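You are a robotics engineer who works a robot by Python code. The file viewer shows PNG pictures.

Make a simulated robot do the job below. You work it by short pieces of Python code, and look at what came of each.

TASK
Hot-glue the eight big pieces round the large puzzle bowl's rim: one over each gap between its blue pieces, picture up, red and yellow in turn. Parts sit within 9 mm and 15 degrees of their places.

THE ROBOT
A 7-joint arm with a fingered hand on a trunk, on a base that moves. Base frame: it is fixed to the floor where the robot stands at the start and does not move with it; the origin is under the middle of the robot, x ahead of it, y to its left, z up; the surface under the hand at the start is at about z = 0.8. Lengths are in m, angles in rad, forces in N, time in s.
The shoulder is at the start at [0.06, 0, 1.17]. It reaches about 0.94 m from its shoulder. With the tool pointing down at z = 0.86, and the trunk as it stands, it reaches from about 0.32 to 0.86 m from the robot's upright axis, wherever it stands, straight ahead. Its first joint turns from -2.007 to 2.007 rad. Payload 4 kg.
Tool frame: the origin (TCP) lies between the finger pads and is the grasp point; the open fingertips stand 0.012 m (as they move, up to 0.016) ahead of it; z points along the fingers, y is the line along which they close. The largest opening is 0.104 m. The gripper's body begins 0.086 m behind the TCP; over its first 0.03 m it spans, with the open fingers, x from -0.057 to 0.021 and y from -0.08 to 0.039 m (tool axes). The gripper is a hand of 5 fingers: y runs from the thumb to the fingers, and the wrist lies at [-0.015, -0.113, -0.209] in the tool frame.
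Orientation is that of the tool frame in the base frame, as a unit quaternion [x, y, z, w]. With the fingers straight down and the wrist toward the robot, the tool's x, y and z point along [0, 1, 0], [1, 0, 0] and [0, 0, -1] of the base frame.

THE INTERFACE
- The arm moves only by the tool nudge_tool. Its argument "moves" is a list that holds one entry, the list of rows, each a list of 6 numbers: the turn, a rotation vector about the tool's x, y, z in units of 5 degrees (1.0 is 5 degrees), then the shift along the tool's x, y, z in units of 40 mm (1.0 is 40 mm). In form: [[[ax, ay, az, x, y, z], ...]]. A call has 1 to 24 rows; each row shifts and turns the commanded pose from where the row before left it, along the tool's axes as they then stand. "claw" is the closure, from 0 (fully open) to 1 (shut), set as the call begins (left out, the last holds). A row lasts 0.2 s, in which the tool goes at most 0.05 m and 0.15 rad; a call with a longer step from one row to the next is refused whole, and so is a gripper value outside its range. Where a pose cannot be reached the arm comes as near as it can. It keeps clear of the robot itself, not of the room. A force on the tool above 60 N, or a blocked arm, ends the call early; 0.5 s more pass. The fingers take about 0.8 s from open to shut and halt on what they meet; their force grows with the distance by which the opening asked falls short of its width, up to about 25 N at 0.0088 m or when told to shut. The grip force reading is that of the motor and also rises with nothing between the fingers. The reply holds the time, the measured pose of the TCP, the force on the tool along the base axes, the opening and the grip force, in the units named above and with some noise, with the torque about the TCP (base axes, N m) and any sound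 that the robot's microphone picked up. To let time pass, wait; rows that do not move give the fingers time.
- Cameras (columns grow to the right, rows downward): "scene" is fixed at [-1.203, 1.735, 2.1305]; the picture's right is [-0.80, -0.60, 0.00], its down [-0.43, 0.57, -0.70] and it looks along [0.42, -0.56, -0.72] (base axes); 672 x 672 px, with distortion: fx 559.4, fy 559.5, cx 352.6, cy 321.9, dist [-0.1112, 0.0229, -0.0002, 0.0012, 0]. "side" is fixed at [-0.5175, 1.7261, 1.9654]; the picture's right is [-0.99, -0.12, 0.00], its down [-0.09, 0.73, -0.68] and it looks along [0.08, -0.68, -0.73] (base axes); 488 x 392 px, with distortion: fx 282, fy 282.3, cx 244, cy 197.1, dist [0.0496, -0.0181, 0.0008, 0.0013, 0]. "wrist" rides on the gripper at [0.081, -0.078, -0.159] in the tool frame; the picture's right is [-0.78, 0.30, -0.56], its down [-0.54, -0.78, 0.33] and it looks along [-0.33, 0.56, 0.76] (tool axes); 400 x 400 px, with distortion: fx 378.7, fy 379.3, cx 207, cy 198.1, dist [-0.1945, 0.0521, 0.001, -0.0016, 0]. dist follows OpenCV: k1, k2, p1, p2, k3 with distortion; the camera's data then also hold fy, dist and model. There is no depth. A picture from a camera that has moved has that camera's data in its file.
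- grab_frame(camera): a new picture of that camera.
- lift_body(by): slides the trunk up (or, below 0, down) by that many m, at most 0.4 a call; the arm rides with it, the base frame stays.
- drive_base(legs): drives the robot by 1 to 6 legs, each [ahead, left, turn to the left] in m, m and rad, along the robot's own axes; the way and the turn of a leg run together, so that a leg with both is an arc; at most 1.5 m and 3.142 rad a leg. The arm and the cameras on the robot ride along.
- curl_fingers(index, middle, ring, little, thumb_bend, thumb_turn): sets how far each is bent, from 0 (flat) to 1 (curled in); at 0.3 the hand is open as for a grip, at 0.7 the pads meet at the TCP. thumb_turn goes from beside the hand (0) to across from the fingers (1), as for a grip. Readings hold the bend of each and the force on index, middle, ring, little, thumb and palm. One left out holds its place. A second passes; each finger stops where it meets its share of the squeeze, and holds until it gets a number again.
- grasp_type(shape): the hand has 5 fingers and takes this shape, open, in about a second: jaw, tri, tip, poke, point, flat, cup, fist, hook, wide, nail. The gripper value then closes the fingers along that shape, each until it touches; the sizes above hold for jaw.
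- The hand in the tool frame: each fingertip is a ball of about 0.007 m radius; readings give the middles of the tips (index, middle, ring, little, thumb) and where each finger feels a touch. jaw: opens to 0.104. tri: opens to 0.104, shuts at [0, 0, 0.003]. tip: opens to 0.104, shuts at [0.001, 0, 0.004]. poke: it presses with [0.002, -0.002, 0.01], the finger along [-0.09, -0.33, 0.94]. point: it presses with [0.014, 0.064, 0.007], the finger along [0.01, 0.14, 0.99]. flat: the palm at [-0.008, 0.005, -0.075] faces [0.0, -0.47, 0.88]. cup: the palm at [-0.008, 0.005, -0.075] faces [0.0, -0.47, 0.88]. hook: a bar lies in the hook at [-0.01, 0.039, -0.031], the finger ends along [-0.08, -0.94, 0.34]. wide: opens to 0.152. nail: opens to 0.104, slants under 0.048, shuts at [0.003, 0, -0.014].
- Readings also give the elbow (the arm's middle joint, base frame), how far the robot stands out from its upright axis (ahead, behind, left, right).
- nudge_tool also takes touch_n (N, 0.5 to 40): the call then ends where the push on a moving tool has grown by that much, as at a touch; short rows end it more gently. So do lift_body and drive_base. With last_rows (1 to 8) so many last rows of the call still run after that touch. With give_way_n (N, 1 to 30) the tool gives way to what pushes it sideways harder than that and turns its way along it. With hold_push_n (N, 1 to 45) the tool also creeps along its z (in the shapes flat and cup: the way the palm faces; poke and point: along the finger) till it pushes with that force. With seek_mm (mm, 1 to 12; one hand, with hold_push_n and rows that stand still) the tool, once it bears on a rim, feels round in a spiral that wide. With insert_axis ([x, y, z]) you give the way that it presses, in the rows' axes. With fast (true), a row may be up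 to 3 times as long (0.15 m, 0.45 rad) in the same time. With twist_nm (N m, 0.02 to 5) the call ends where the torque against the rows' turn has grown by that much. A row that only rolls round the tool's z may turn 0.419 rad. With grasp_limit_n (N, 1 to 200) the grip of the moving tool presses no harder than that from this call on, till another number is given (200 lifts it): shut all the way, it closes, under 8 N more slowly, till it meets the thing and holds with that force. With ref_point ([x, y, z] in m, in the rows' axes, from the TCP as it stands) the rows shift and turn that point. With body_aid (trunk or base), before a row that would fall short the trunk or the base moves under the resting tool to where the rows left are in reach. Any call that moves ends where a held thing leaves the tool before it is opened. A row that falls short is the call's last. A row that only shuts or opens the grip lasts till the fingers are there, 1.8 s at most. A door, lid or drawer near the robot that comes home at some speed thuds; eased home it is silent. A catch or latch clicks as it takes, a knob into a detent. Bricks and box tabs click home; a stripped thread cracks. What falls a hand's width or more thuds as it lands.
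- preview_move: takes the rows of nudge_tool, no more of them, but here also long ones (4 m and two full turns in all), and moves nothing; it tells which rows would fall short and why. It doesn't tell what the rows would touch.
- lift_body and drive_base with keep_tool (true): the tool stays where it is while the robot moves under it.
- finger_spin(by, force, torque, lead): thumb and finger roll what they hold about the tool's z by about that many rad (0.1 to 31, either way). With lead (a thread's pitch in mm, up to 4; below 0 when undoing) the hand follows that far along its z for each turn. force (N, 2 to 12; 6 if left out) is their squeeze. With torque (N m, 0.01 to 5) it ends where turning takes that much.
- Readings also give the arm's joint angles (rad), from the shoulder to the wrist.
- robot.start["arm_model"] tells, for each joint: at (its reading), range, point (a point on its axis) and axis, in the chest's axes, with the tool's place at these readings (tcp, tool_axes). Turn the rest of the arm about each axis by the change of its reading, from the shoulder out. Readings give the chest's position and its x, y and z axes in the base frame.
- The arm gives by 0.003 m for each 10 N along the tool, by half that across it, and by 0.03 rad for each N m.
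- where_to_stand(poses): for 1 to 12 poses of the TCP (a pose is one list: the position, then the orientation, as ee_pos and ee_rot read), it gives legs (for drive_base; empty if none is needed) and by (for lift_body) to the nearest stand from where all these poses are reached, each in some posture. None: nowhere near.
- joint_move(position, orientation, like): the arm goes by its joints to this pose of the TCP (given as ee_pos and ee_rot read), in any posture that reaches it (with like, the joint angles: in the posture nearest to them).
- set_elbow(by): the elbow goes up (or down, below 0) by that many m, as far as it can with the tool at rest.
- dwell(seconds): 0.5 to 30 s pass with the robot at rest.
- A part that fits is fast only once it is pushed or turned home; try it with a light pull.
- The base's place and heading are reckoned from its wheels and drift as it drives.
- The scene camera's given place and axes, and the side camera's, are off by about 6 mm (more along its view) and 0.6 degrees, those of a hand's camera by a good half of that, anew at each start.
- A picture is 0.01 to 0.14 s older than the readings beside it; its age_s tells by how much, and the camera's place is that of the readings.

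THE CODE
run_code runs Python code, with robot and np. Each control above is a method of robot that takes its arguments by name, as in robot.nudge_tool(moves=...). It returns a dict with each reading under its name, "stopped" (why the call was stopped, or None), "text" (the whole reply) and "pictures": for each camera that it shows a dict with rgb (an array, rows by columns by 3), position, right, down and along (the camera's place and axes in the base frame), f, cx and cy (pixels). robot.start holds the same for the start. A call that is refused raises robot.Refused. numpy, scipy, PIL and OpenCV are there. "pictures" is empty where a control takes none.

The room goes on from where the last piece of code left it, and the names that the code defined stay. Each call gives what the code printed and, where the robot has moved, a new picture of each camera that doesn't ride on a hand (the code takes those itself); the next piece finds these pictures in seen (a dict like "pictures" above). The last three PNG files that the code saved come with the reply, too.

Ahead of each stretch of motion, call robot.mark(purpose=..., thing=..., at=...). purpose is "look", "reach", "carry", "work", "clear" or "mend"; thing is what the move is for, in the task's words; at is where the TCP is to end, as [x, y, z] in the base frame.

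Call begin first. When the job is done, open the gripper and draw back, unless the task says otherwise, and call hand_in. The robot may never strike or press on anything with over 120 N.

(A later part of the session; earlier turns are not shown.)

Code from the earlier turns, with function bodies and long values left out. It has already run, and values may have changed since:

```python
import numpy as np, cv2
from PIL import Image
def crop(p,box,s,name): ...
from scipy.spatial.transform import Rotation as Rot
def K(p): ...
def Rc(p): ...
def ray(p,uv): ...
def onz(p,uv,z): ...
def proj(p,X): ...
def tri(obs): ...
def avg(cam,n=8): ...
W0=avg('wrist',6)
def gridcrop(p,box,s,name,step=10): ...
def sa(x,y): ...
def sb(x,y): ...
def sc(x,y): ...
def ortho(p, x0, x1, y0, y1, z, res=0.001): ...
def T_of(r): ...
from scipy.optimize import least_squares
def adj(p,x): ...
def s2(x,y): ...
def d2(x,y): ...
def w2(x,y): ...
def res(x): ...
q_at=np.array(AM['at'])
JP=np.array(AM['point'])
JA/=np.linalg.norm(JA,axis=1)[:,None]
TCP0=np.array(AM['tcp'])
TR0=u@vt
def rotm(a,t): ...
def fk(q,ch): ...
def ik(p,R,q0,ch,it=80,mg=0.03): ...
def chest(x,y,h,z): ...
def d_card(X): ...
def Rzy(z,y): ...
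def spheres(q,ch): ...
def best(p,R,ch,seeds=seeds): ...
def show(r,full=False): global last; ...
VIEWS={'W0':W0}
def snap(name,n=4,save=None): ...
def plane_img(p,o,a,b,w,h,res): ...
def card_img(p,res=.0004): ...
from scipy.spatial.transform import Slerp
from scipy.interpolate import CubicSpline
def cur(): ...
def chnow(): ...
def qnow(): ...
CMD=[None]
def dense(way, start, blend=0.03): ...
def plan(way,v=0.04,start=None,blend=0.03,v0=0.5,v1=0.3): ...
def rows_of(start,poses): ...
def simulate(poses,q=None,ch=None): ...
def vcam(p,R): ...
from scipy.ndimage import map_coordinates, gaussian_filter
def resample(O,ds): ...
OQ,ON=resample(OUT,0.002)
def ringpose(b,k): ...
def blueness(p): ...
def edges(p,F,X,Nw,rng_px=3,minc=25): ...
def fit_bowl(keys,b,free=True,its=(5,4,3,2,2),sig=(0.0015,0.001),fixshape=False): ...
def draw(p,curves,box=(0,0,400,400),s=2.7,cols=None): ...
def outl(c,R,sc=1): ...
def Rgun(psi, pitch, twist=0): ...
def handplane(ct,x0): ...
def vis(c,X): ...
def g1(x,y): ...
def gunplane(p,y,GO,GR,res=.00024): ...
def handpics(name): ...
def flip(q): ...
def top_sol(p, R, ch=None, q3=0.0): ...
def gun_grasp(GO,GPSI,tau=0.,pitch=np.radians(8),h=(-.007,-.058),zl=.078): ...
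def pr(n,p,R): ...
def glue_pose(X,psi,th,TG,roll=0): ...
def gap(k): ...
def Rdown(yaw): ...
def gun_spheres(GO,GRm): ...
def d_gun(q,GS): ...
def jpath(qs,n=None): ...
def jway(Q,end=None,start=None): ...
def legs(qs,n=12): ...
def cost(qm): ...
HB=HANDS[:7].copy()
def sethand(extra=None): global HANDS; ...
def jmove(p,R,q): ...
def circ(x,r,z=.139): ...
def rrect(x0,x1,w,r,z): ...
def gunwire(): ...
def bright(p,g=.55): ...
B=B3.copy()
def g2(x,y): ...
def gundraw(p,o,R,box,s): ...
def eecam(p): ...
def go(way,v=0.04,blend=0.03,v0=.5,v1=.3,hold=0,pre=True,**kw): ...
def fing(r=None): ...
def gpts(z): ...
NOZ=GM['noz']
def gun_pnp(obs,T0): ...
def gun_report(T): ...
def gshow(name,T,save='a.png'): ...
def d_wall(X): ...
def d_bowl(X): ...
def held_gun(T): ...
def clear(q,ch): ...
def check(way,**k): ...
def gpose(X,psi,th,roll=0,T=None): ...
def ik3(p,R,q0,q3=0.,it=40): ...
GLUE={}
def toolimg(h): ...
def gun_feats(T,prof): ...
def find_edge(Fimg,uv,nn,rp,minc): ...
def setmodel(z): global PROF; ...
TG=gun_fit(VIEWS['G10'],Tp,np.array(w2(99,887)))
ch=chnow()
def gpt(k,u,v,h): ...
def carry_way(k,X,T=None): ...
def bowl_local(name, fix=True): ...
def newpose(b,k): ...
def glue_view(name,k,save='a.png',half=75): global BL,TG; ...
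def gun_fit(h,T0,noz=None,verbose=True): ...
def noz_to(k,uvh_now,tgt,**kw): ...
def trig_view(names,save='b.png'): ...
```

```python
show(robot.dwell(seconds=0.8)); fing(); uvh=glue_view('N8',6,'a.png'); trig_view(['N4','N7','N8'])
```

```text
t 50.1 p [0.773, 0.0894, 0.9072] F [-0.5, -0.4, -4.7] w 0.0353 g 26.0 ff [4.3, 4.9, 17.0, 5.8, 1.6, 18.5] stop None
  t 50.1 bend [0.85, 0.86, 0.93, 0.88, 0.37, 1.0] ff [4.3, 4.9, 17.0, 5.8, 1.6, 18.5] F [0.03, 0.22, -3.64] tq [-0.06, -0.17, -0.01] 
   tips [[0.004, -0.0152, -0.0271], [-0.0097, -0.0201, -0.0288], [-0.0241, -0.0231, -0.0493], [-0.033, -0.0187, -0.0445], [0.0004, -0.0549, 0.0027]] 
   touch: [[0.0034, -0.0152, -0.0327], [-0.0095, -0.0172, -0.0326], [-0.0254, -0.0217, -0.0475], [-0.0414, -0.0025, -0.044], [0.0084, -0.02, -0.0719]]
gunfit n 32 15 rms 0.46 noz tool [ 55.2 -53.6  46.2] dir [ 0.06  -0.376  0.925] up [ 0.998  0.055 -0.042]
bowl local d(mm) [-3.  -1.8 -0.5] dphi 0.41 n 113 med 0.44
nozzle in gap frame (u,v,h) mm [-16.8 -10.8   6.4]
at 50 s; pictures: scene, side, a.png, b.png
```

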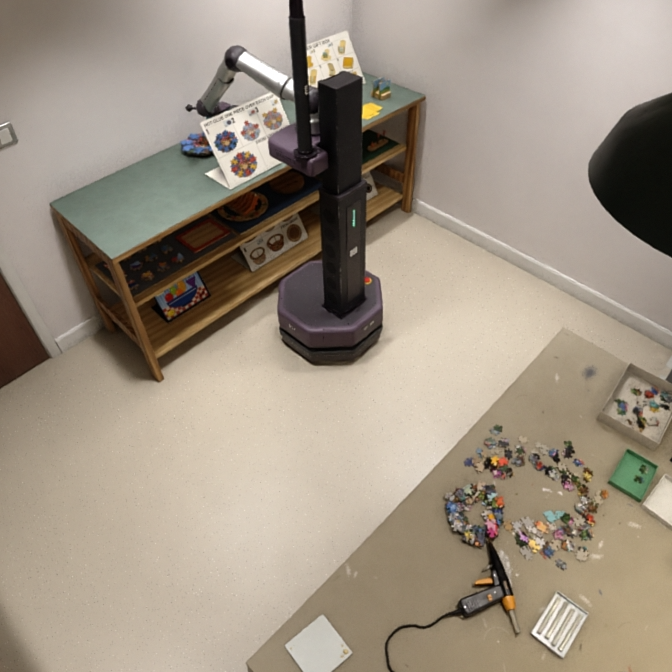

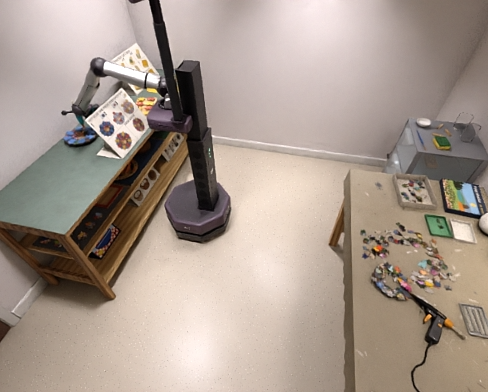

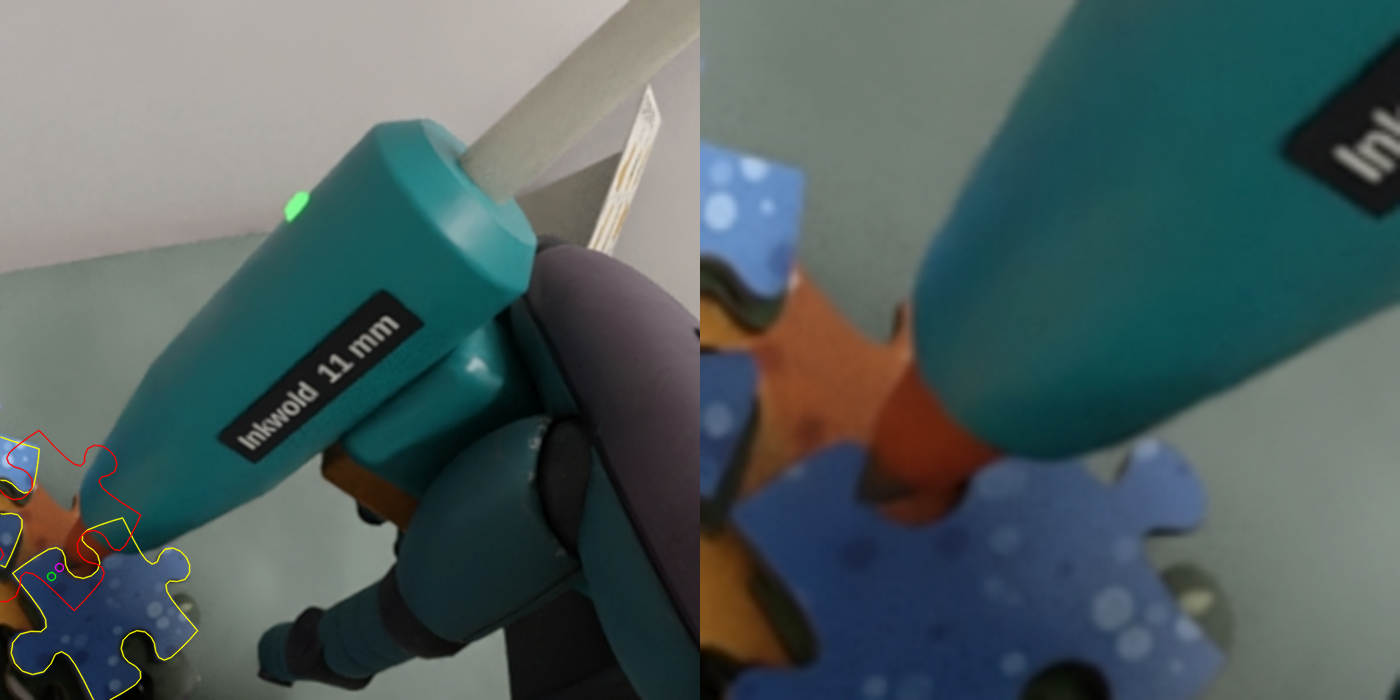

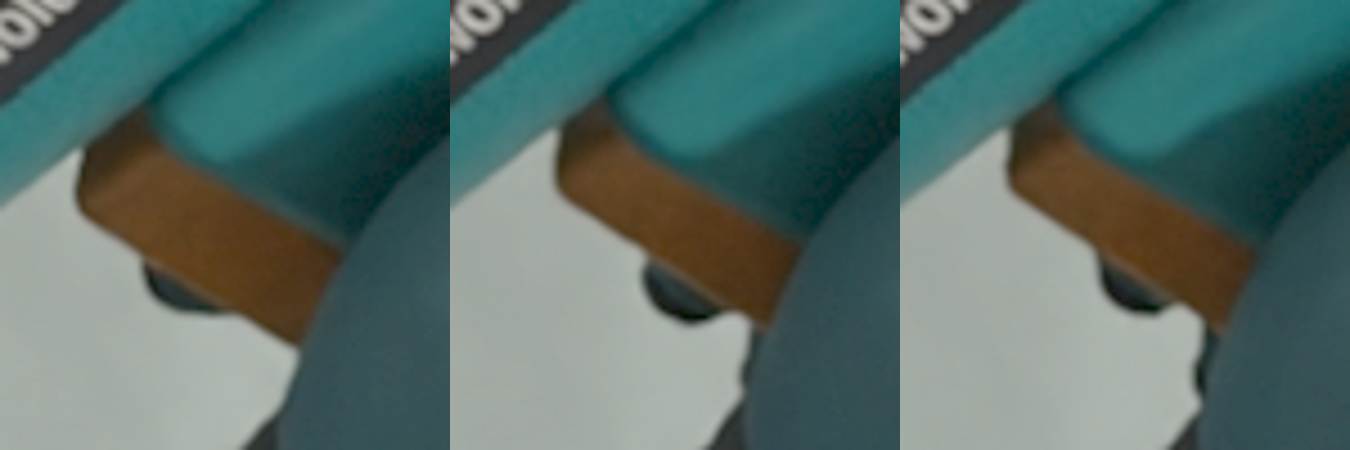

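```python
show(robot.curl_fingers(index=1.0,middle=1.0,ring=.93,little=.885)); fing(); uvh=glue_view('N9',6,'a.png'); trig_view(['N4','N8','N9'])
```

```text
t 51.5 p [0.773, 0.0894, 0.9072] F [-0.4, 0.5, -3.5] w 0.036 g 26.3 ff [6.2, 6.1, 14.5, 1.1, 4.3, 20.4] stop None
  t 51.5 bend [0.86, 0.87, 0.91, 0.88, 0.35, 1.0] ff [6.2, 6.1, 14.5, 1.1, 4.3, 20.4] F [-0.16, 0.02, -3.84] tq [-0.05, -0.18, 0.03] 
   tips [[0.0039, -0.0162, -0.0298], [-0.0105, -0.0198, -0.031], [-0.0229, -0.0159, -0.0461], [-0.0334, -0.0169, -0.0449], [0.0013, -0.055, 0.0027]] 
   touch: [[0.0033, -0.0151, -0.0352], [-0.0099, -0.0172, -0.0352], [-0.0241, -0.0155, -0.0491], [-0.0386, -0.0026, -0.0419], [0.0086, -0.0207, -0.0716]]
gunfit n 32 15 rms 0.39 noz tool [ 56.7 -55.2  44.6] dir [ 0.069 -0.393  0.917] up [ 0.997  0.056 -0.051]
bowl local d(mm) [-2.6 -2.1 -0.5] dphi 0.23 n 107 med 0.45
nozzle in gap frame (u,v,h) mm [-19.2  -9.7   7.1]
at 51 s; pictures: scene, side, a.png, b.png
```

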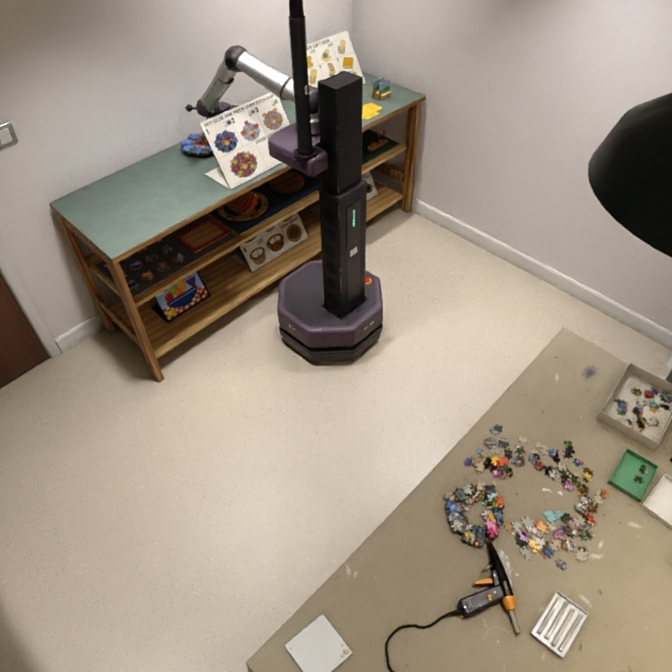

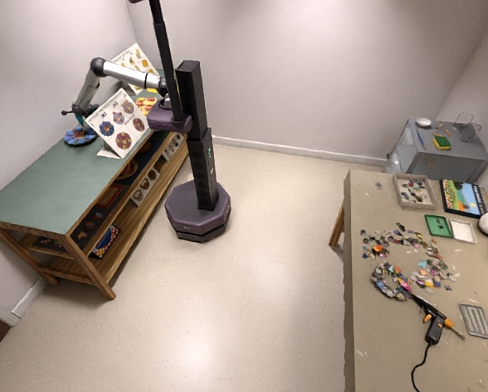

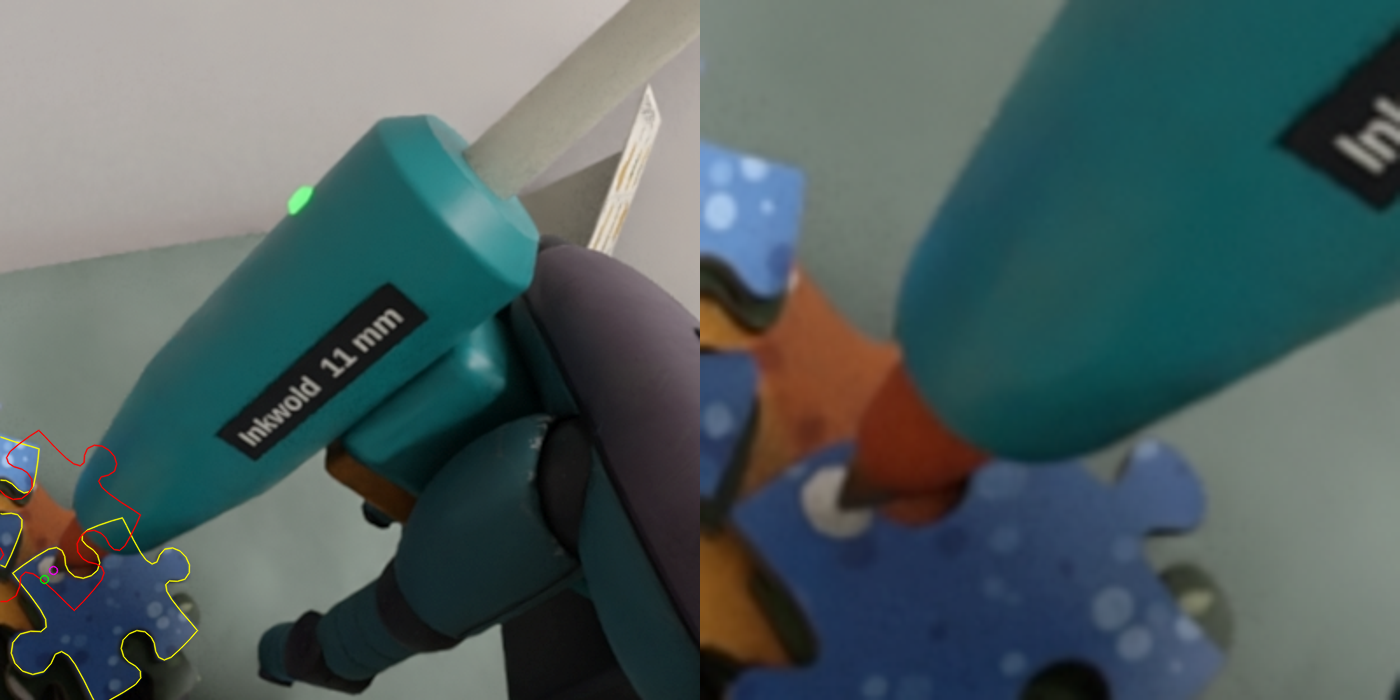

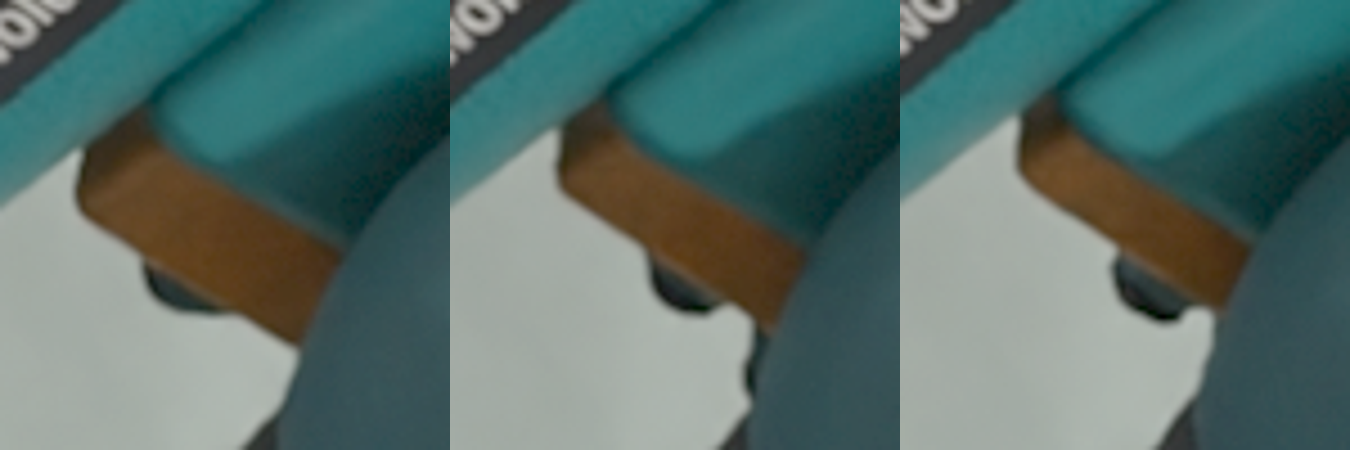

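```python
robot.mark(purpose='work',thing='hot glue gun',at=(CMD[0][0]+[.022,0,-.002]).tolist())
noz_to(6,uvh,[[-.016,-.004,.0045],[-.015,.012,.0045]],v=.006,blend=.004,v0=.8,v1=.6); fing(); uvh=glue_view('N10',6,'a.png')
```

```text
t 52.9 p [0.7938, 0.0896, 0.9042] F [-0.3, -0.3, -4.1] w 0.0364 g 26.8 ff [6.2, 6.1, 15.0, 0.2, 4.8, 21.8] stop None
  err [ 0.0005 -0.0001 -0.002 ] [ 0.0017 -0.0019  0.0024] q [-0.223, 1.304, -0.03, 1.033, 1.833, -0.991, -1.002]
   ['touch: [[0.0031, -0.0149, -0.0346], [-0.0103, -0.0165, -0.0359], [-0.0251, -0.0148, -0.049], -, [0.0076, -0.021, -0.0705]]']
  t 52.9 bend [0.87, 0.87, 0.91, 0.88, 0.35, 1.0] ff [6.2, 6.1, 15.0, 0.2, 4.8, 21.8] F [-0.3, -0.3, -4.1] tq [-0.07, -0.15, -0.01] 
   tips [[0.0039, -0.0162, -0.0298], [-0.0105, -0.0198, -0.031], [-0.0245, -0.0172, -0.0456], [-0.0352, -0.0144, -0.0436], [0.0004, -0.0558, 0.0014]] 
   touch: [[0.0031, -0.0149, -0.0346], [-0.0103, -0.0165, -0.0359], [-0.0251, -0.0148, -0.049], -, [0.0076, -0.021, -0.0705]]
gunfit n 32 14 rms 0.30 noz tool [ 56.4 -56.1  44.3] dir [ 0.068 -0.402  0.913] up [ 0.997  0.056 -0.05 ]
bowl local d(mm) [-3.7 -1.8 -0.2] dphi 0.20 n 122 med 0.35
nozzle in gap frame (u,v,h) mm [-15.2  11.1   3.8]
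at 53 s; pictures: scene, side, a.png
```

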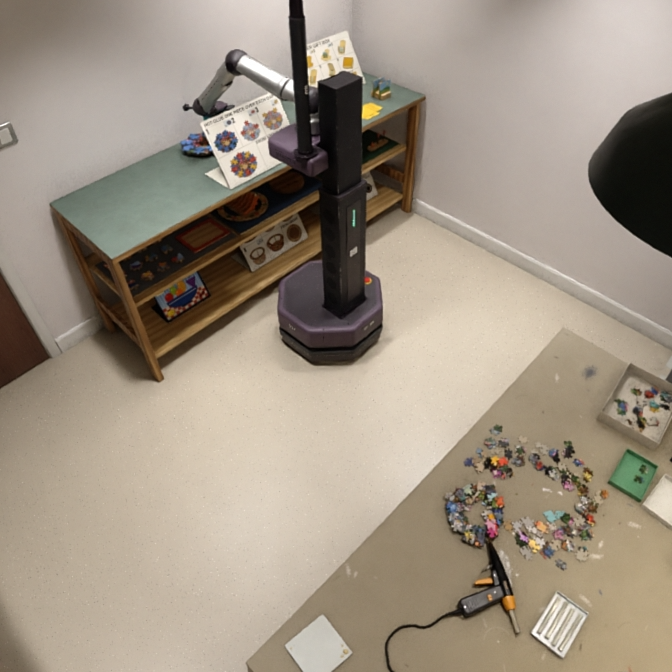

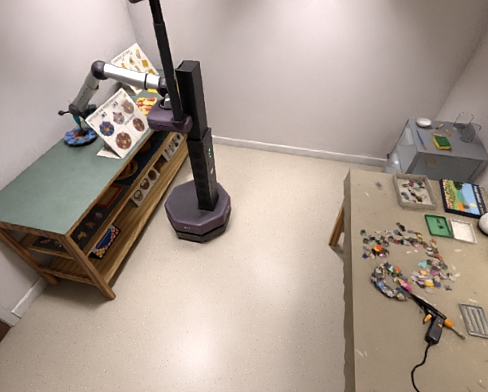

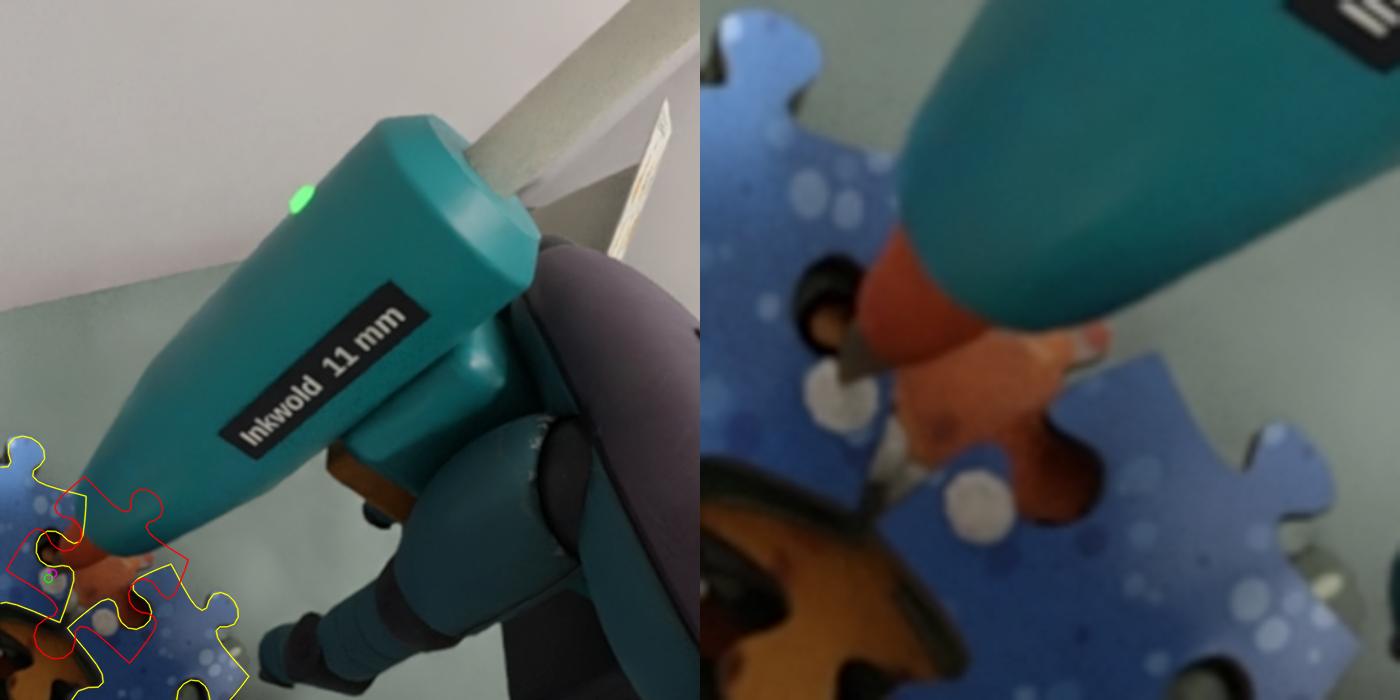

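```python
T_GLUE=51.3
def stand_pose(o,psi,T):
    R=Rot.from_euler('z',psi).as_matrix()@T[1].T; return np.array(o)-R@T[0],R
STO=np.array([.633,.575,.8032]); STPSI=np.radians(37)
def back_way(k,T):
    p,R=CMD[0]; n=p+R@(T[0]+T[1]@NOZ); a=GLUE[k]
    return [(p+[0.003,0.005,.03],R),gpose([.825,.38,.96],28,78,a[2],T),gpose([.80,.54,1.0],36,48,0,T),gpose([.745,.645,.99],38,12,0,T),stand_pose(STO+[0,0,.012],STPSI,T)]
show(robot.curl_fingers(index=.78,middle=.76,ring=1,little=1)); fing(); uvh=glue_view('N11',6,'b.png')
sethand(held_gun(TG)[:-1]); way=back_way(6,TG); s,ps,o=check(way,blend=.04,v=.042)
if last['finger forces'][0]<1 and last['finger forces'][1]<1 and o[:,1].min()>.03:
    robot.mark(purpose='carry',thing='hot glue gun',at=stand_pose(STO,STPSI,TG)[0].tolist())
    go(way,blend=.04,v=.042,v1=.25); fing(); h=snap('S1'); TG=gun_fit(h,TG); gun_report(TG); gridcrop(bright(h),(0,0,400,400),2,'a.png',50)
```

```text
t 53.8 p [0.794, 0.0899, 0.9042] F [-0.1, 0.6, -3.1] w 0.0336 g 31.6 ff [0.0, 0.0, 15.1, 17.9, 7.8, 23.1] stop None
  t 53.8 bend [0.82, 0.8, 0.92, 0.9, 0.34, 1.0] ff [0.0, 0.0, 15.1, 17.9, 7.8, 23.1] F [0.06, -0.16, -3.56] tq [-0.07, -0.17, -0.01] 
   tips [[0.0051, -0.0127, -0.0198], [-0.0106, -0.0121, -0.0159], [-0.0242, -0.0188, -0.0474], [-0.0335, -0.017, -0.0485], [0.0004, -0.0558, 0.0014]] 
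   touch: [-, -, [-0.0238, -0.0161, -0.0499], [-0.0333, -0.015, -0.0493], [0.008, -0.0214, -0.0696]]
gunfit n 32 15 rms 0.39 noz tool [ 57.6 -58.8  42.5] dir [ 0.077 -0.43   0.9  ] up [ 0.995  0.086 -0.044]
bowl local d(mm) [-3.6 -1.7 -0.2] dphi 0.16 n 117 med 0.37
nozzle in gap frame (u,v,h) mm [-18.7  12.    4.4]
19 rows; ikerr 0.0001 clear card/wall/table/bowl [0.0524 0.089  0.0122 0.0589] q [-1.07  1.7  -0.1   0.8   1.5  -1.41  0.85] maxdq [0.06 0.1  0.02 0.09 0.05 0.05 0.18] q2max 1.7
t 58.1 p [0.6914, 0.5711, 0.8992] F [0.5, 0.3, -3.9] w 0.0316 g 29.1 ff [0.0, 0.0, 14.5, 16.1, 3.6, 24.0] stop None
  err [-0.0002 -0.0008 -0.0009] [ 0.0009 -0.0025  0.0022] q [-1.066, 1.696, -0.093, 0.805, 1.485, -1.417, 0.855]
   ['touch: [-, -, [-0.0237, -0.0176, -0.0507], [-0.0333, -0.0167, -0.0502], [0.0081, -0.0222, -0.0699]]']
  t 58.1 bend [0.82, 0.8, 0.92, 0.9, 0.38, 1.0] ff [0.0, 0.0, 14.5, 16.1, 3.6, 24.0] F [0.5, 0.3, -3.9] tq [-0.03, -0.23, -0.01] 
   tips [[0.0048, -0.0128, -0.0174], [-0.0098, -0.013, -0.0148], [-0.0242, -0.0188, -0.0474], [-0.0336, -0.018, -0.0481], [-0.0003, -0.0549, 0.0019]] 
   touch: [-, -, [-0.0237, -0.0176, -0.0507], [-0.0333, -0.0167, -0.0502], [0.0081, -0.0222, -0.0699]]
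gunfit n 32 15 rms 0.18 noz tool [ 57.2 -60.3  42.9] dir [ 0.075 -0.443  0.893] up [ 0.997  0.058 -0.055]
tool: noz [ 57.2 -60.3  42.9] handle top/bot [ 12.6  -7.3 -66.2] [-47.4  -9.4 -65.6] trig [  3.4 -23.9 -33.4]
world: o [0.6364 0.571  0.8139] ypr [38.  -0.  -1.7] noz [0.7227 0.6437 0.9493]
at 58 s; pictures: scene, side, b.png, a.png
```

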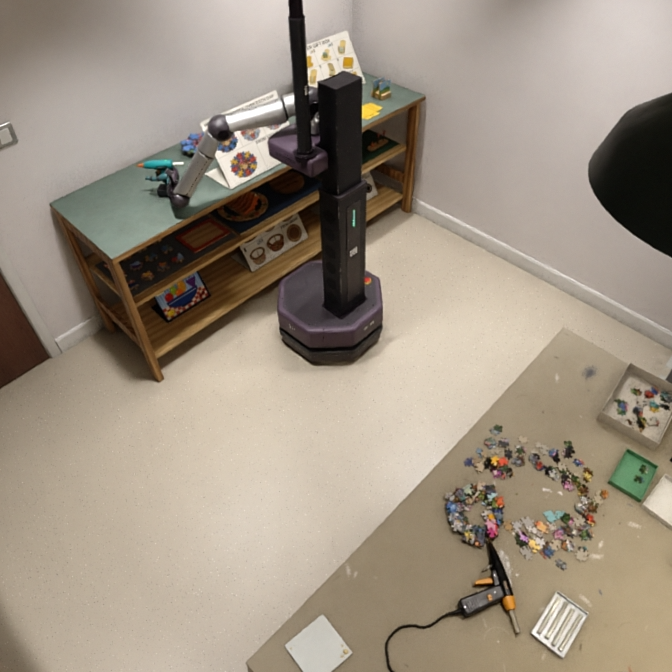

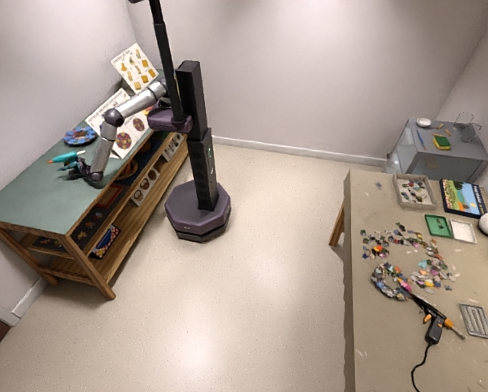

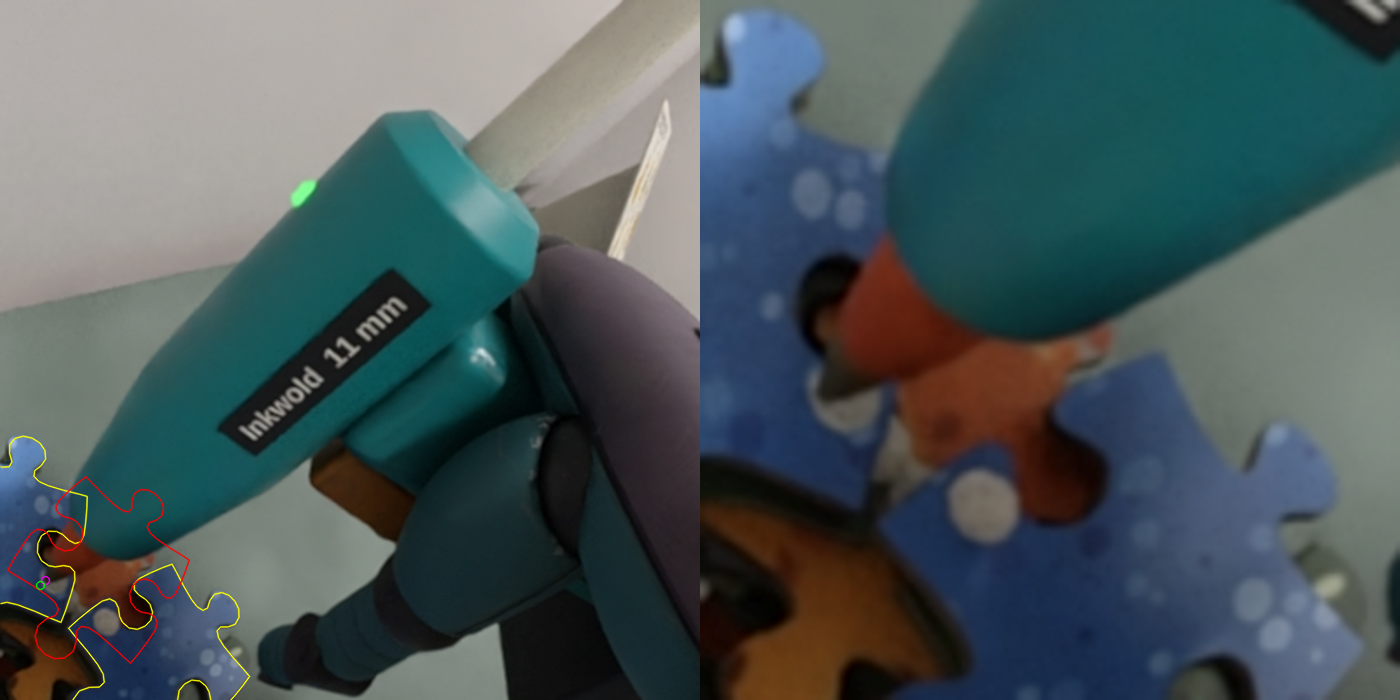

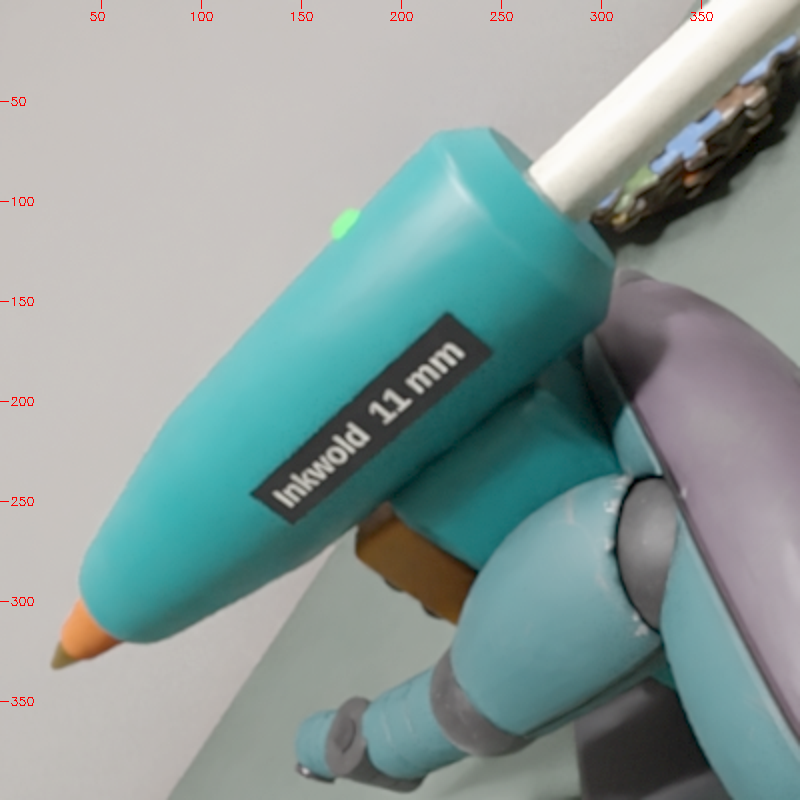

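```python
def colmap(p,col):
    I=p['rgb'].astype(float); S=I.sum(2)+30
    return (I[...,0]-I[...,1])/S*400 if col=='r' else ((I[...,0]+I[...,1])/2-I[...,2])/S*400
def piece_fit(cams,x0,col,zs=.003,its=(8,5,3,2,2),tilt=False,minc=14,verbose=True,skip=None):
    # x=(cx,cy,cz,yaw,pitch,roll) of the top face
    x=np.r_[x0,0,0][:6].astype(float); x00=x.copy(); Q=OQ*B[6]+B[7]*ON; Fs=[colmap(c,col) for c in cams]; thr=95 if col=='r' else 85
    def PR(x): return x[:3],Rot.from_euler('ZYX',x[3:6]).as_matrix()
    for rp in its:
        c0,R=PR(x); X=c0+Q@R[:,:2].T; N=ON@R[:,:2].T; E=[]
        for c,F in zip(cams,Fs):
            uv,nn,ok=edges(c,F,X,N,rp,minc); ui=uv-2.5*nn; uo=uv+3*nn
            ok&=map_coordinates(F,[ui[:,1],ui[:,0]],order=1)>thr*.75
            O=np.c_[[map_coordinates(c['rgb'][...,j].astype(float),[uo[:,1],uo[:,0]],order=1) for j in range(3)]].T
            ok&=~((O[:,1]>O[:,0]*1.25+2)&(O[:,2]<O[:,1]*1.2))   # not against a finger
            E.append((uv,nn,ok))
        def f(z):
            c0,R=PR(z); X=c0+Q@R[:,:2].T
            return np.concatenate([((proj(c,X[ok])-uv[ok])*nn[ok]).sum(1) for c,(uv,nn,ok) in zip(cams,E) if ok.any()]+[(z-x00)/np.array([.05,.05,zs/3,1]+([.05,.05] if tilt else [1e-4,1e-4]))])
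        s=least_squares(f,x,loss='soft_l1',f_scale=.5,x_scale=[.001]*3+[.02]*3); x=s.x
    if verbose: print('piece',col,x[:3],'ypr',np.degrees(x[3:]).round(1),'n',[int(e[2].sum()) for e in E],'med %.2f'%np.median(np.abs(s.fun)))
    return x
def ppose(x): return x[:3],Rot.from_euler('ZYX',x[3:6]).as_matrix()
W1=VIEWS['W1']; PC={}
for n,(cx,cy,yw) in dict(r1=(.542,-.128,17),y2=(.469,-.147,5),y1=(.558,-.202,9),r3=(.482,-.219,8),r5=(.574,-.276,13)).items():
    PC[n]=piece_fit([W1],[cx,cy,.82,np.radians(yw)],n[0],zs=.001)
    if n in('r1','y2','y1'): piece_fit([W0],PC[n],n[0],zs=.02)
PC['y3']=np.array([.498,-.295,.82,.2,0,0]);PC['y4']=np.array([.590,-.349,.82,.2,0,0]);PC['r4']=np.array([.515,-.368,.82,.2,0,0])
Image.fromarray(draw(W1,[outl(*ppose(x),B[6]) for x in PC.values()],(40,230,260,400),5)).save('a.png')
def retreat(p,R,d=.095):
    v=R@np.array([0,.17,-.985]); v[2]=0; return p+d*v/np.linalg.norm(v),R
pS,RS=stand_pose(STO-[0,0,.0005],STPSI,TG); RS=Slerp([0,1],Rot.from_matrix([CMD[0][1],RS]))(.6).as_matrix(); pS=STO-[0,0,.0005]-RS@TG[0]; print(pS,CMD[0][0])
pb,Rb=retreat(pS,RS); qb=ik3(pb,Rb,qnow())[0]; pu=retreat(pS,RS,.13)[0]+[0,0,.07]; qu=ik3(pu,Rb,qb)[0]
x=PC['r3']; Rp=Rdown(x[3]-np.pi/2); ph=x[:3]+[0,0,.07]; qh=ik3(ph,Rp,[.5,1.2,0,1.4,1.44,-.42,-.81])[0]; print(qb,qu,qh)
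HANDS=np.vstack([HB,[[.006,.058,.003,.008],[-.028,.058,0,.008],[0,-.059,.002,.008]]]); GS=gun_spheres(STO,Rot.from_euler('z',STPSI).as_matrix())
for mids in ([[-.8,.6,0,1.95,1.55,-1.0,.5],[0,.45,0,2.05,1.5,-.6,-.25]],[[-.8,.75,0,1.95,1.55,-1.0,.5],[0,.6,0,2.05,1.5,-.6,-.25]]):
    Q=jpath([qu]+mids+[qh]); print(np.array([clear(q,ch) for q in Q]).min(0),min(d_gun(q,GS) for q in Q),[fk(q,ch)[0].round(2).tolist() for q in Q[::4]])
    check([(pb,Rb),(pu,Rb)]+jway(Q,(ph,Rp),(pu,Rb)),start=(pS,RS),v=.048,blend=.02)
```

```text
piece r [ 0.5419 -0.1253  0.82  ] ypr [17.2  0.   0. ] n [114] med 0.26
piece r [ 0.5423 -0.1284  0.816 ] ypr [16.9  0.  -0. ] n [116] med 0.23
piece y [ 0.4697 -0.1433  0.82  ] ypr [ 4.4 -0.  -0. ] n [104] med 0.46
piece y [ 0.4685 -0.1453  0.8206] ypr [ 4.8 -0.  -0. ] n [116] med 0.30
piece y [ 0.557  -0.1979  0.8201] ypr [ 8.4 -0.  -0. ] n [128] med 0.59
piece y [ 0.5526 -0.196   0.8281] ypr [ 7.5 -0.  -0. ] n [123] med 0.48
piece r [ 0.4801 -0.215   0.82  ] ypr [ 6.6  0.  -0. ] n [105] med 0.22
piece r [ 0.5728 -0.2723  0.82  ] ypr [15.5 -0.   0. ] n [113] med 0.28
[0.6891 0.5733 0.8873] [0.6916 0.5719 0.9001]
[-1.1379  1.6065  0.      1.1435  1.4887 -1.5381  1.0975] [-1.1853  1.3828  0.      1.4319  1.5317 -1.5586  1.1611] [ 0.63    0.9682  0.      1.7032  1.4624 -0.4051 -0.8466]
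[0.012  0.2774 0.077  0.2358] 0.028649616975561818 [[0.57, 0.53, 0.96], [0.59, 0.51, 1.01], [0.61, 0.48, 1.06], [0.62, 0.42, 1.09], [0.63, 0.34, 1.11], [0.64, 0.24, 1.12], [0.63, 0.13, 1.1], [0.6, 0.02, 1.07], [0.58, -0.07, 1.02], [0.53, -0.16, 0.95]]
25 rows; ikerr 0.0002 clear card/wall/table/bowl [0.0111 0.2777 0.0261 0.1964] q [ 0.36  1.   -0.35  1.7   1.7  -0.17 -0.89] maxdq [0.09 0.18 0.04 0.19 0.02 0.11 0.14] q2max 1.67
[-0.0161  0.301   0.077   0.1914] 0.019634279580903736 [[0.57, 0.53, 0.96], [0.59, 0.5, 0.99], [0.6, 0.46, 1.01], [0.61, 0.4, 1.03], [0.61, 0.32, 1.03], [0.61, 0.23, 1.03], [0.6, 0.13, 1.02], [0.58, 0.03, 1.01], [0.56, -0.06, 0.97], [0.52, -0.15, 0.93]]
23 rows; ikerr 0.0002 clear card/wall/table/bowl [-0.0131  0.2989  0.0261  0.1913] q [ 0.37  1.   -0.34  1.7   1.68 -0.19 -0.88] maxdq [0.1  0.15 0.04 0.19 0.02 0.12 0.15] q2max 1.67
at 58 s; pictures: a.png
```

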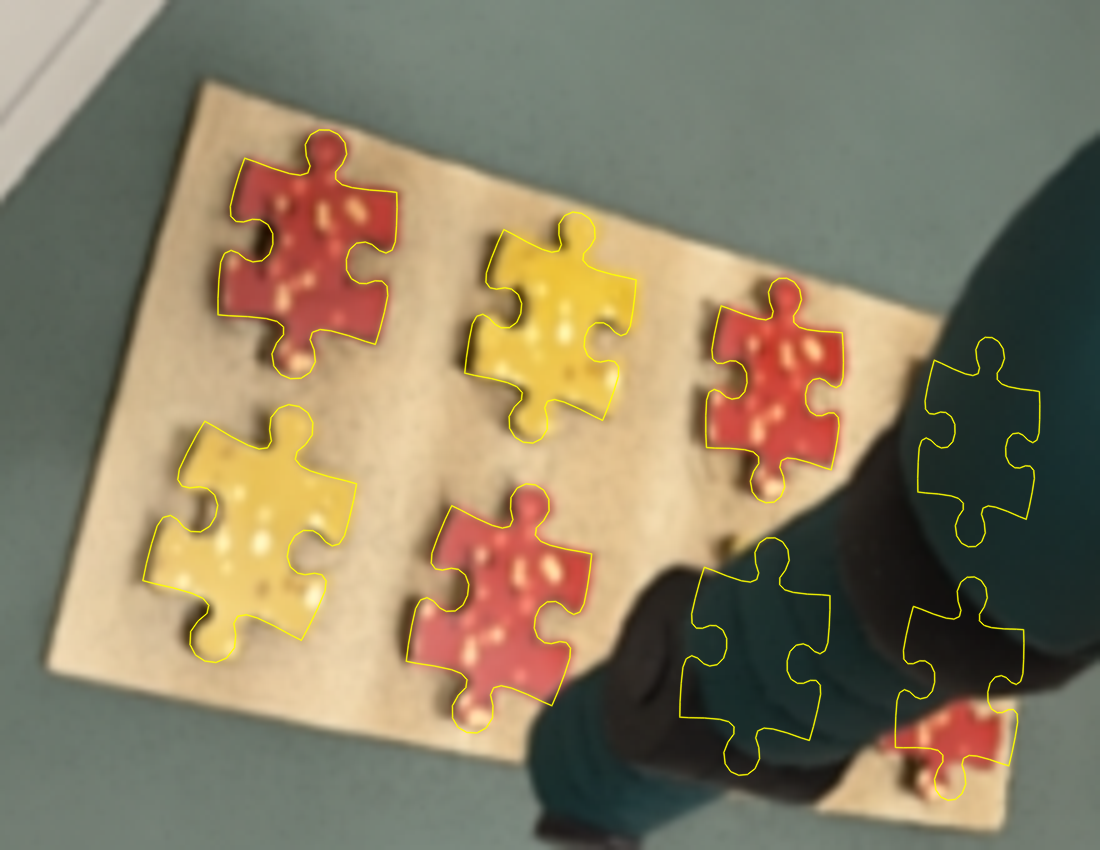

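```python
def fkv(Q,ch):
    n=len(Q); R=np.tile(ch[1],(n,1,1)); t=np.tile(ch[0],(n,1)); Ps=[]
    for i in range(7):
        Ps.append(R@JP[i]+t); Ri=Rot.from_rotvec(np.outer(Q[:,i]-q_at[i],JA[i])).as_matrix(); t=t+np.einsum('nij,nj->ni',R,JP[i]-Ri@JP[i]); R=R@Ri
    return R@TCP0+t,R@TR0,np.stack(Ps,1)
SS=np.linspace(0,1,7)[None,:,None]
def sphv(Q,ch):
    p,R,Ps=fkv(Q,ch); L=[Ps[:,a,None]+(Ps[:,b]-Ps[:,a])[:,None]*SS for a,b in((1,3),(3,4),(4,5),(5,6))]
    return np.concatenate(L+[np.einsum('nij,kj->nki',R,HANDS[:,:3])+p[:,None]],1),np.r_[np.repeat([.065,.06,.047,.045],7),HANDS[:,3]],p,R
def opt_path(qa,qb,nm=3,mc=.05,init=None,gun=True,floor=.875,q6=.3):
    qa,qb=np.array(qa),np.array(qb); ts=np.linspace(0,1,nm+2); tt=np.linspace(0,1,36); Bm=CubicSpline(ts,np.eye(nm+2),bc_type='natural')(tt)
    M0=np.array([qa+(qb-qa)*t+np.sin(np.pi*t)*np.array([0,-.45,0,.2,0,0,0]) for t in ts[1:-1]]) if init is None else init
    def ev(Q):
        X,r,p,R=sphv(Q,ch); return (d_card(X)-r).min(1),(d_wall(X)-r).min(1),(X[...,2]-r).min(1),((np.linalg.norm(X[:,28:,None]-GS[:,:3],axis=3)-r[28:,None]-GS[:,3]).min((1,2)) if gun else np.ones(len(Q))),p,R
    e0=ev(np.array([qa,qb])); w=np.clip(np.minimum(tt,1-tt)*6,0,1)
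    def lim(i,m): return m*w+(1-w)*np.minimum(m,np.where(tt<.5,e0[i][0],e0[i][1]))
    def f(z):
        Q=Bm@np.vstack([qa,z.reshape(nm,7),qb]); c,wl,fl,g,p,R=ev(Q); dR=(Rot.from_matrix(R[:-1]).inv()*Rot.from_matrix(R[1:])).as_rotvec()
        return np.r_[np.diff(p,axis=0).ravel()*3,dR.ravel()*.7,np.diff(Q,axis=0).ravel()*.35,Q[:,2]*.03,12*np.clip(lim(0,mc)-c,0,None),12*np.clip(lim(1,.05)-wl,0,None),12*np.clip(lim(2,floor)-fl,0,None),12*np.clip(lim(3,.04)-g,0,None),np.clip(Q[:,3]-2.2,0,None),np.clip(.1-Q[:,1],0,None),.5*w*np.clip(Q[:,5]+q6,0,None)]
    s=least_squares(f,M0.ravel(),max_nfev=40); Q=Bm@np.vstack([qa,s.x.reshape(nm,7),qb]); c,wl,fl,g,p,R=ev(Q)
    print('opt: card %.3f wall %.3f low %.3f gun %.3f len %.2f'%(c.min(),wl.min(),fl.min(),g.min(),np.linalg.norm(np.diff(p,axis=0),axis=1).sum()),p[::5].round(2).tolist()); return Q
pu=retreat(pS,RS,.115)[0]+[0,0,.035]; qu=ik3(pu,Rb,qb)[0]
ph2=ph+[0,0,.03]; qh2=ik3(ph2,Rp,qh)[0]
Q=opt_path(qu,qh2,mc=.06)
way1=[(pb,Rb),(pu,Rb)]; way2=jway(Q,(ph2,Rp),(pu,Rb))+[(ph,Rp)]
s,ps,o=check(way1+way2,start=(pS,RS),v=.048,blend=.02); print(o[:,1].round(3))
```

```text
opt: card 0.058 wall 0.216 low 0.863 gun 0.022 len 1.05 [[0.58, 0.53, 0.92], [0.6, 0.54, 1.05], [0.65, 0.45, 1.1], [0.69, 0.27, 1.09], [0.68, 0.08, 1.07], [0.64, -0.07, 1.07], [0.57, -0.17, 1.01], [0.48, -0.21, 0.92]]
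28 rows; ikerr 0.0001 clear card/wall/table/bowl [0.0564 0.2168 0.0261 0.1964] q [ 0.36  1.   -0.36  1.7   1.71 -0.17 -0.89] maxdq [0.1  0.15 0.06 0.19 0.06 0.09 0.22] q2max 1.67
[0.147 0.122 0.101 0.107 0.11  0.1   0.081 0.062 0.058 0.06  0.061 0.063 0.065 0.067 0.069 0.071 0.073 0.073 0.072 0.069 0.063 0.057 0.06  0.059
 0.064 0.058 0.056 0.058]
at 58 s; pictures: none, as the robot has not moved
```

```python
def claw(v,n=1,**kw): r=robot.nudge_tool(moves=[[[0.]*6]*n],claw=float(v),**kw); show(r); return r
robot.mark(purpose='carry',thing='hot glue gun',at=pS.tolist())
go([(pS,RS)],v=.007,v0=1,v1=.6); print(last['contact_force'])
if last['contact_force'][2]>-2.0:
    robot.mark(purpose='clear',thing='hot glue gun',at=pu.tolist())
    claw(0); fing(); h=snap('S2'); T=gun_fit(h,TG); gun_report(T)
    if max(last['bend'][:4])<.5:
        go(way1,v=.04,blend=.015,v1=.8); h=snap('S3'); gridcrop(bright(h),(0,0,400,400),2,'a.png',50)
```

```text
t 59.2 p [0.6891, 0.5731, 0.8872] F [0.4, 0.9, -2.0] w 0.0316 g 29.4 ff [0.0, 0.1, 14.5, 16.5, 3.4, 24.0] stop None
  err [ 0.     -0.0002 -0.0001] [0.0004 0.0001 0.0031] q [-1.065, 1.726, -0.079, 0.761, 1.494, -1.419, 0.845]
   ['touch: [-, -, [-0.0242, -0.0162, -0.0506], [-0.0332, -0.0166, -0.0499], [0.0075, -0.0223, -0.0703]]']
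[0.4, 0.9, -2.0]
at 59 s; pictures: scene, side
```

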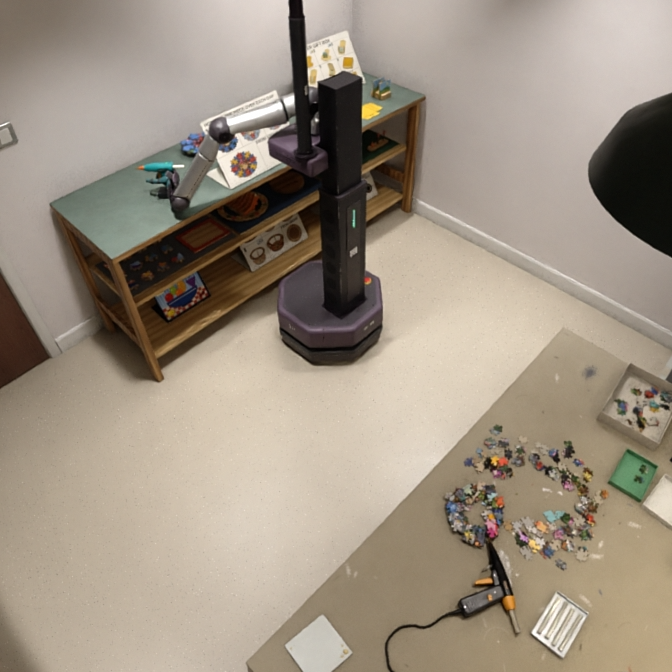

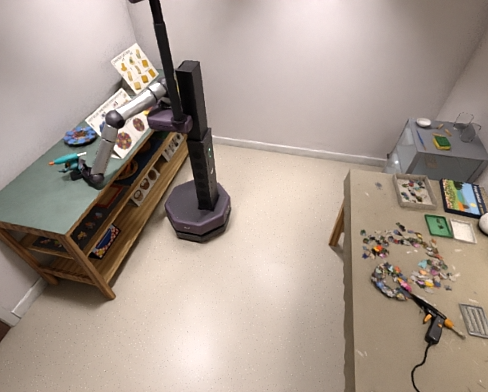

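```python
robot.mark(purpose='clear',thing='hot glue gun',at=pu.tolist())
go([(pS-[0,0,.0008],RS)],claw=0.,hold=2); fing(); h=snap('S2'); T=gun_fit(h,TG); gun_report(T)
if max(last['bend'][:4])<.55:
    go(way1,v=.04,blend=.015,v1=.8); h=snap('S3'); gridcrop(bright(h),(0,0,400,400),2,'a.png',50); fing()
```

```text
t 60.4 p [0.6887, 0.5746, 0.886] F [-0.9, -1.1, 1.1] w 0.0956 g 0.1 ff [0.0, 0.0, 0.1, 0.0, 0.3, 1.4] stop None
  err [-0.0004  0.0013 -0.0005] [0.0003 0.0017 0.006 ] q [-1.065, 1.731, -0.077, 0.756, 1.494, -1.417, 0.845]
   ['touch: [-, -, -, -, [0.0093, -0.0207, -0.0712]]']
  t 60.4 bend [0.35, 0.33, 0.32, 0.35, 0.34, 0.97] ff [0.0, 0.0, 0.1, 0.0, 0.3, 1.4] F [-0.8, -0.52, 0.97] tq [-0.05, 0.09, 0.03] 
   tips [[0.0051, 0.05, 0.0053], [-0.0105, 0.0552, 0.0045], [-0.0277, 0.0574, 0.0015], [-0.0429, 0.0545, -0.0183], [0.0003, -0.0602, 0.001]] 
   touch: [-, -, -, -, [0.0093, -0.0207, -0.0712]]
gunfit n 32 15 rms 0.14 noz tool [ 59.  -56.3  46.8] dir [ 0.075 -0.415  0.907] up [ 0.997  0.061 -0.054]
tool: noz [ 59.  -56.3  46.8] handle top/bot [ 14.5  -6.9 -63.9] [-45.6  -9.3 -63.4] trig [  5.2 -22.6 -30.7]
world: o [0.6349 0.5762 0.8033] ypr [35.9  0.1 -0.4] noz [0.7258 0.6433 0.9385]
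t 62.4 p [0.5816, 0.5309, 0.9215] F [0.3, -0.2, -0.8] w 0.1036 g 0.0 ff [0.0, 0.0, 0.0, 0.0, 0.1, 0.1] stop None
  err [ 0.0002 -0.002  -0.0008] [0.0033 0.0005 0.0059] q [-1.187, 1.485, -0.035, 1.319, 1.538, -1.522, 1.155]
  t 62.4 bend [0.3, 0.3, 0.3, 0.31, 0.3, 0.97] ff [0.0, 0.0, 0.0, 0.0, 0.1, 0.1] F [0.3, -0.2, -0.8] tq [0.01, 0.01, 0.05] 
   tips [[0.0053, 0.058, 0.0024], [-0.0109, 0.0597, 0.0047], [-0.0282, 0.0592, 0.0019], [-0.0431, 0.0563, -0.0187], [-0.0007, -0.0592, 0.0032]]
at 62 s; pictures: scene, side, a.png
```

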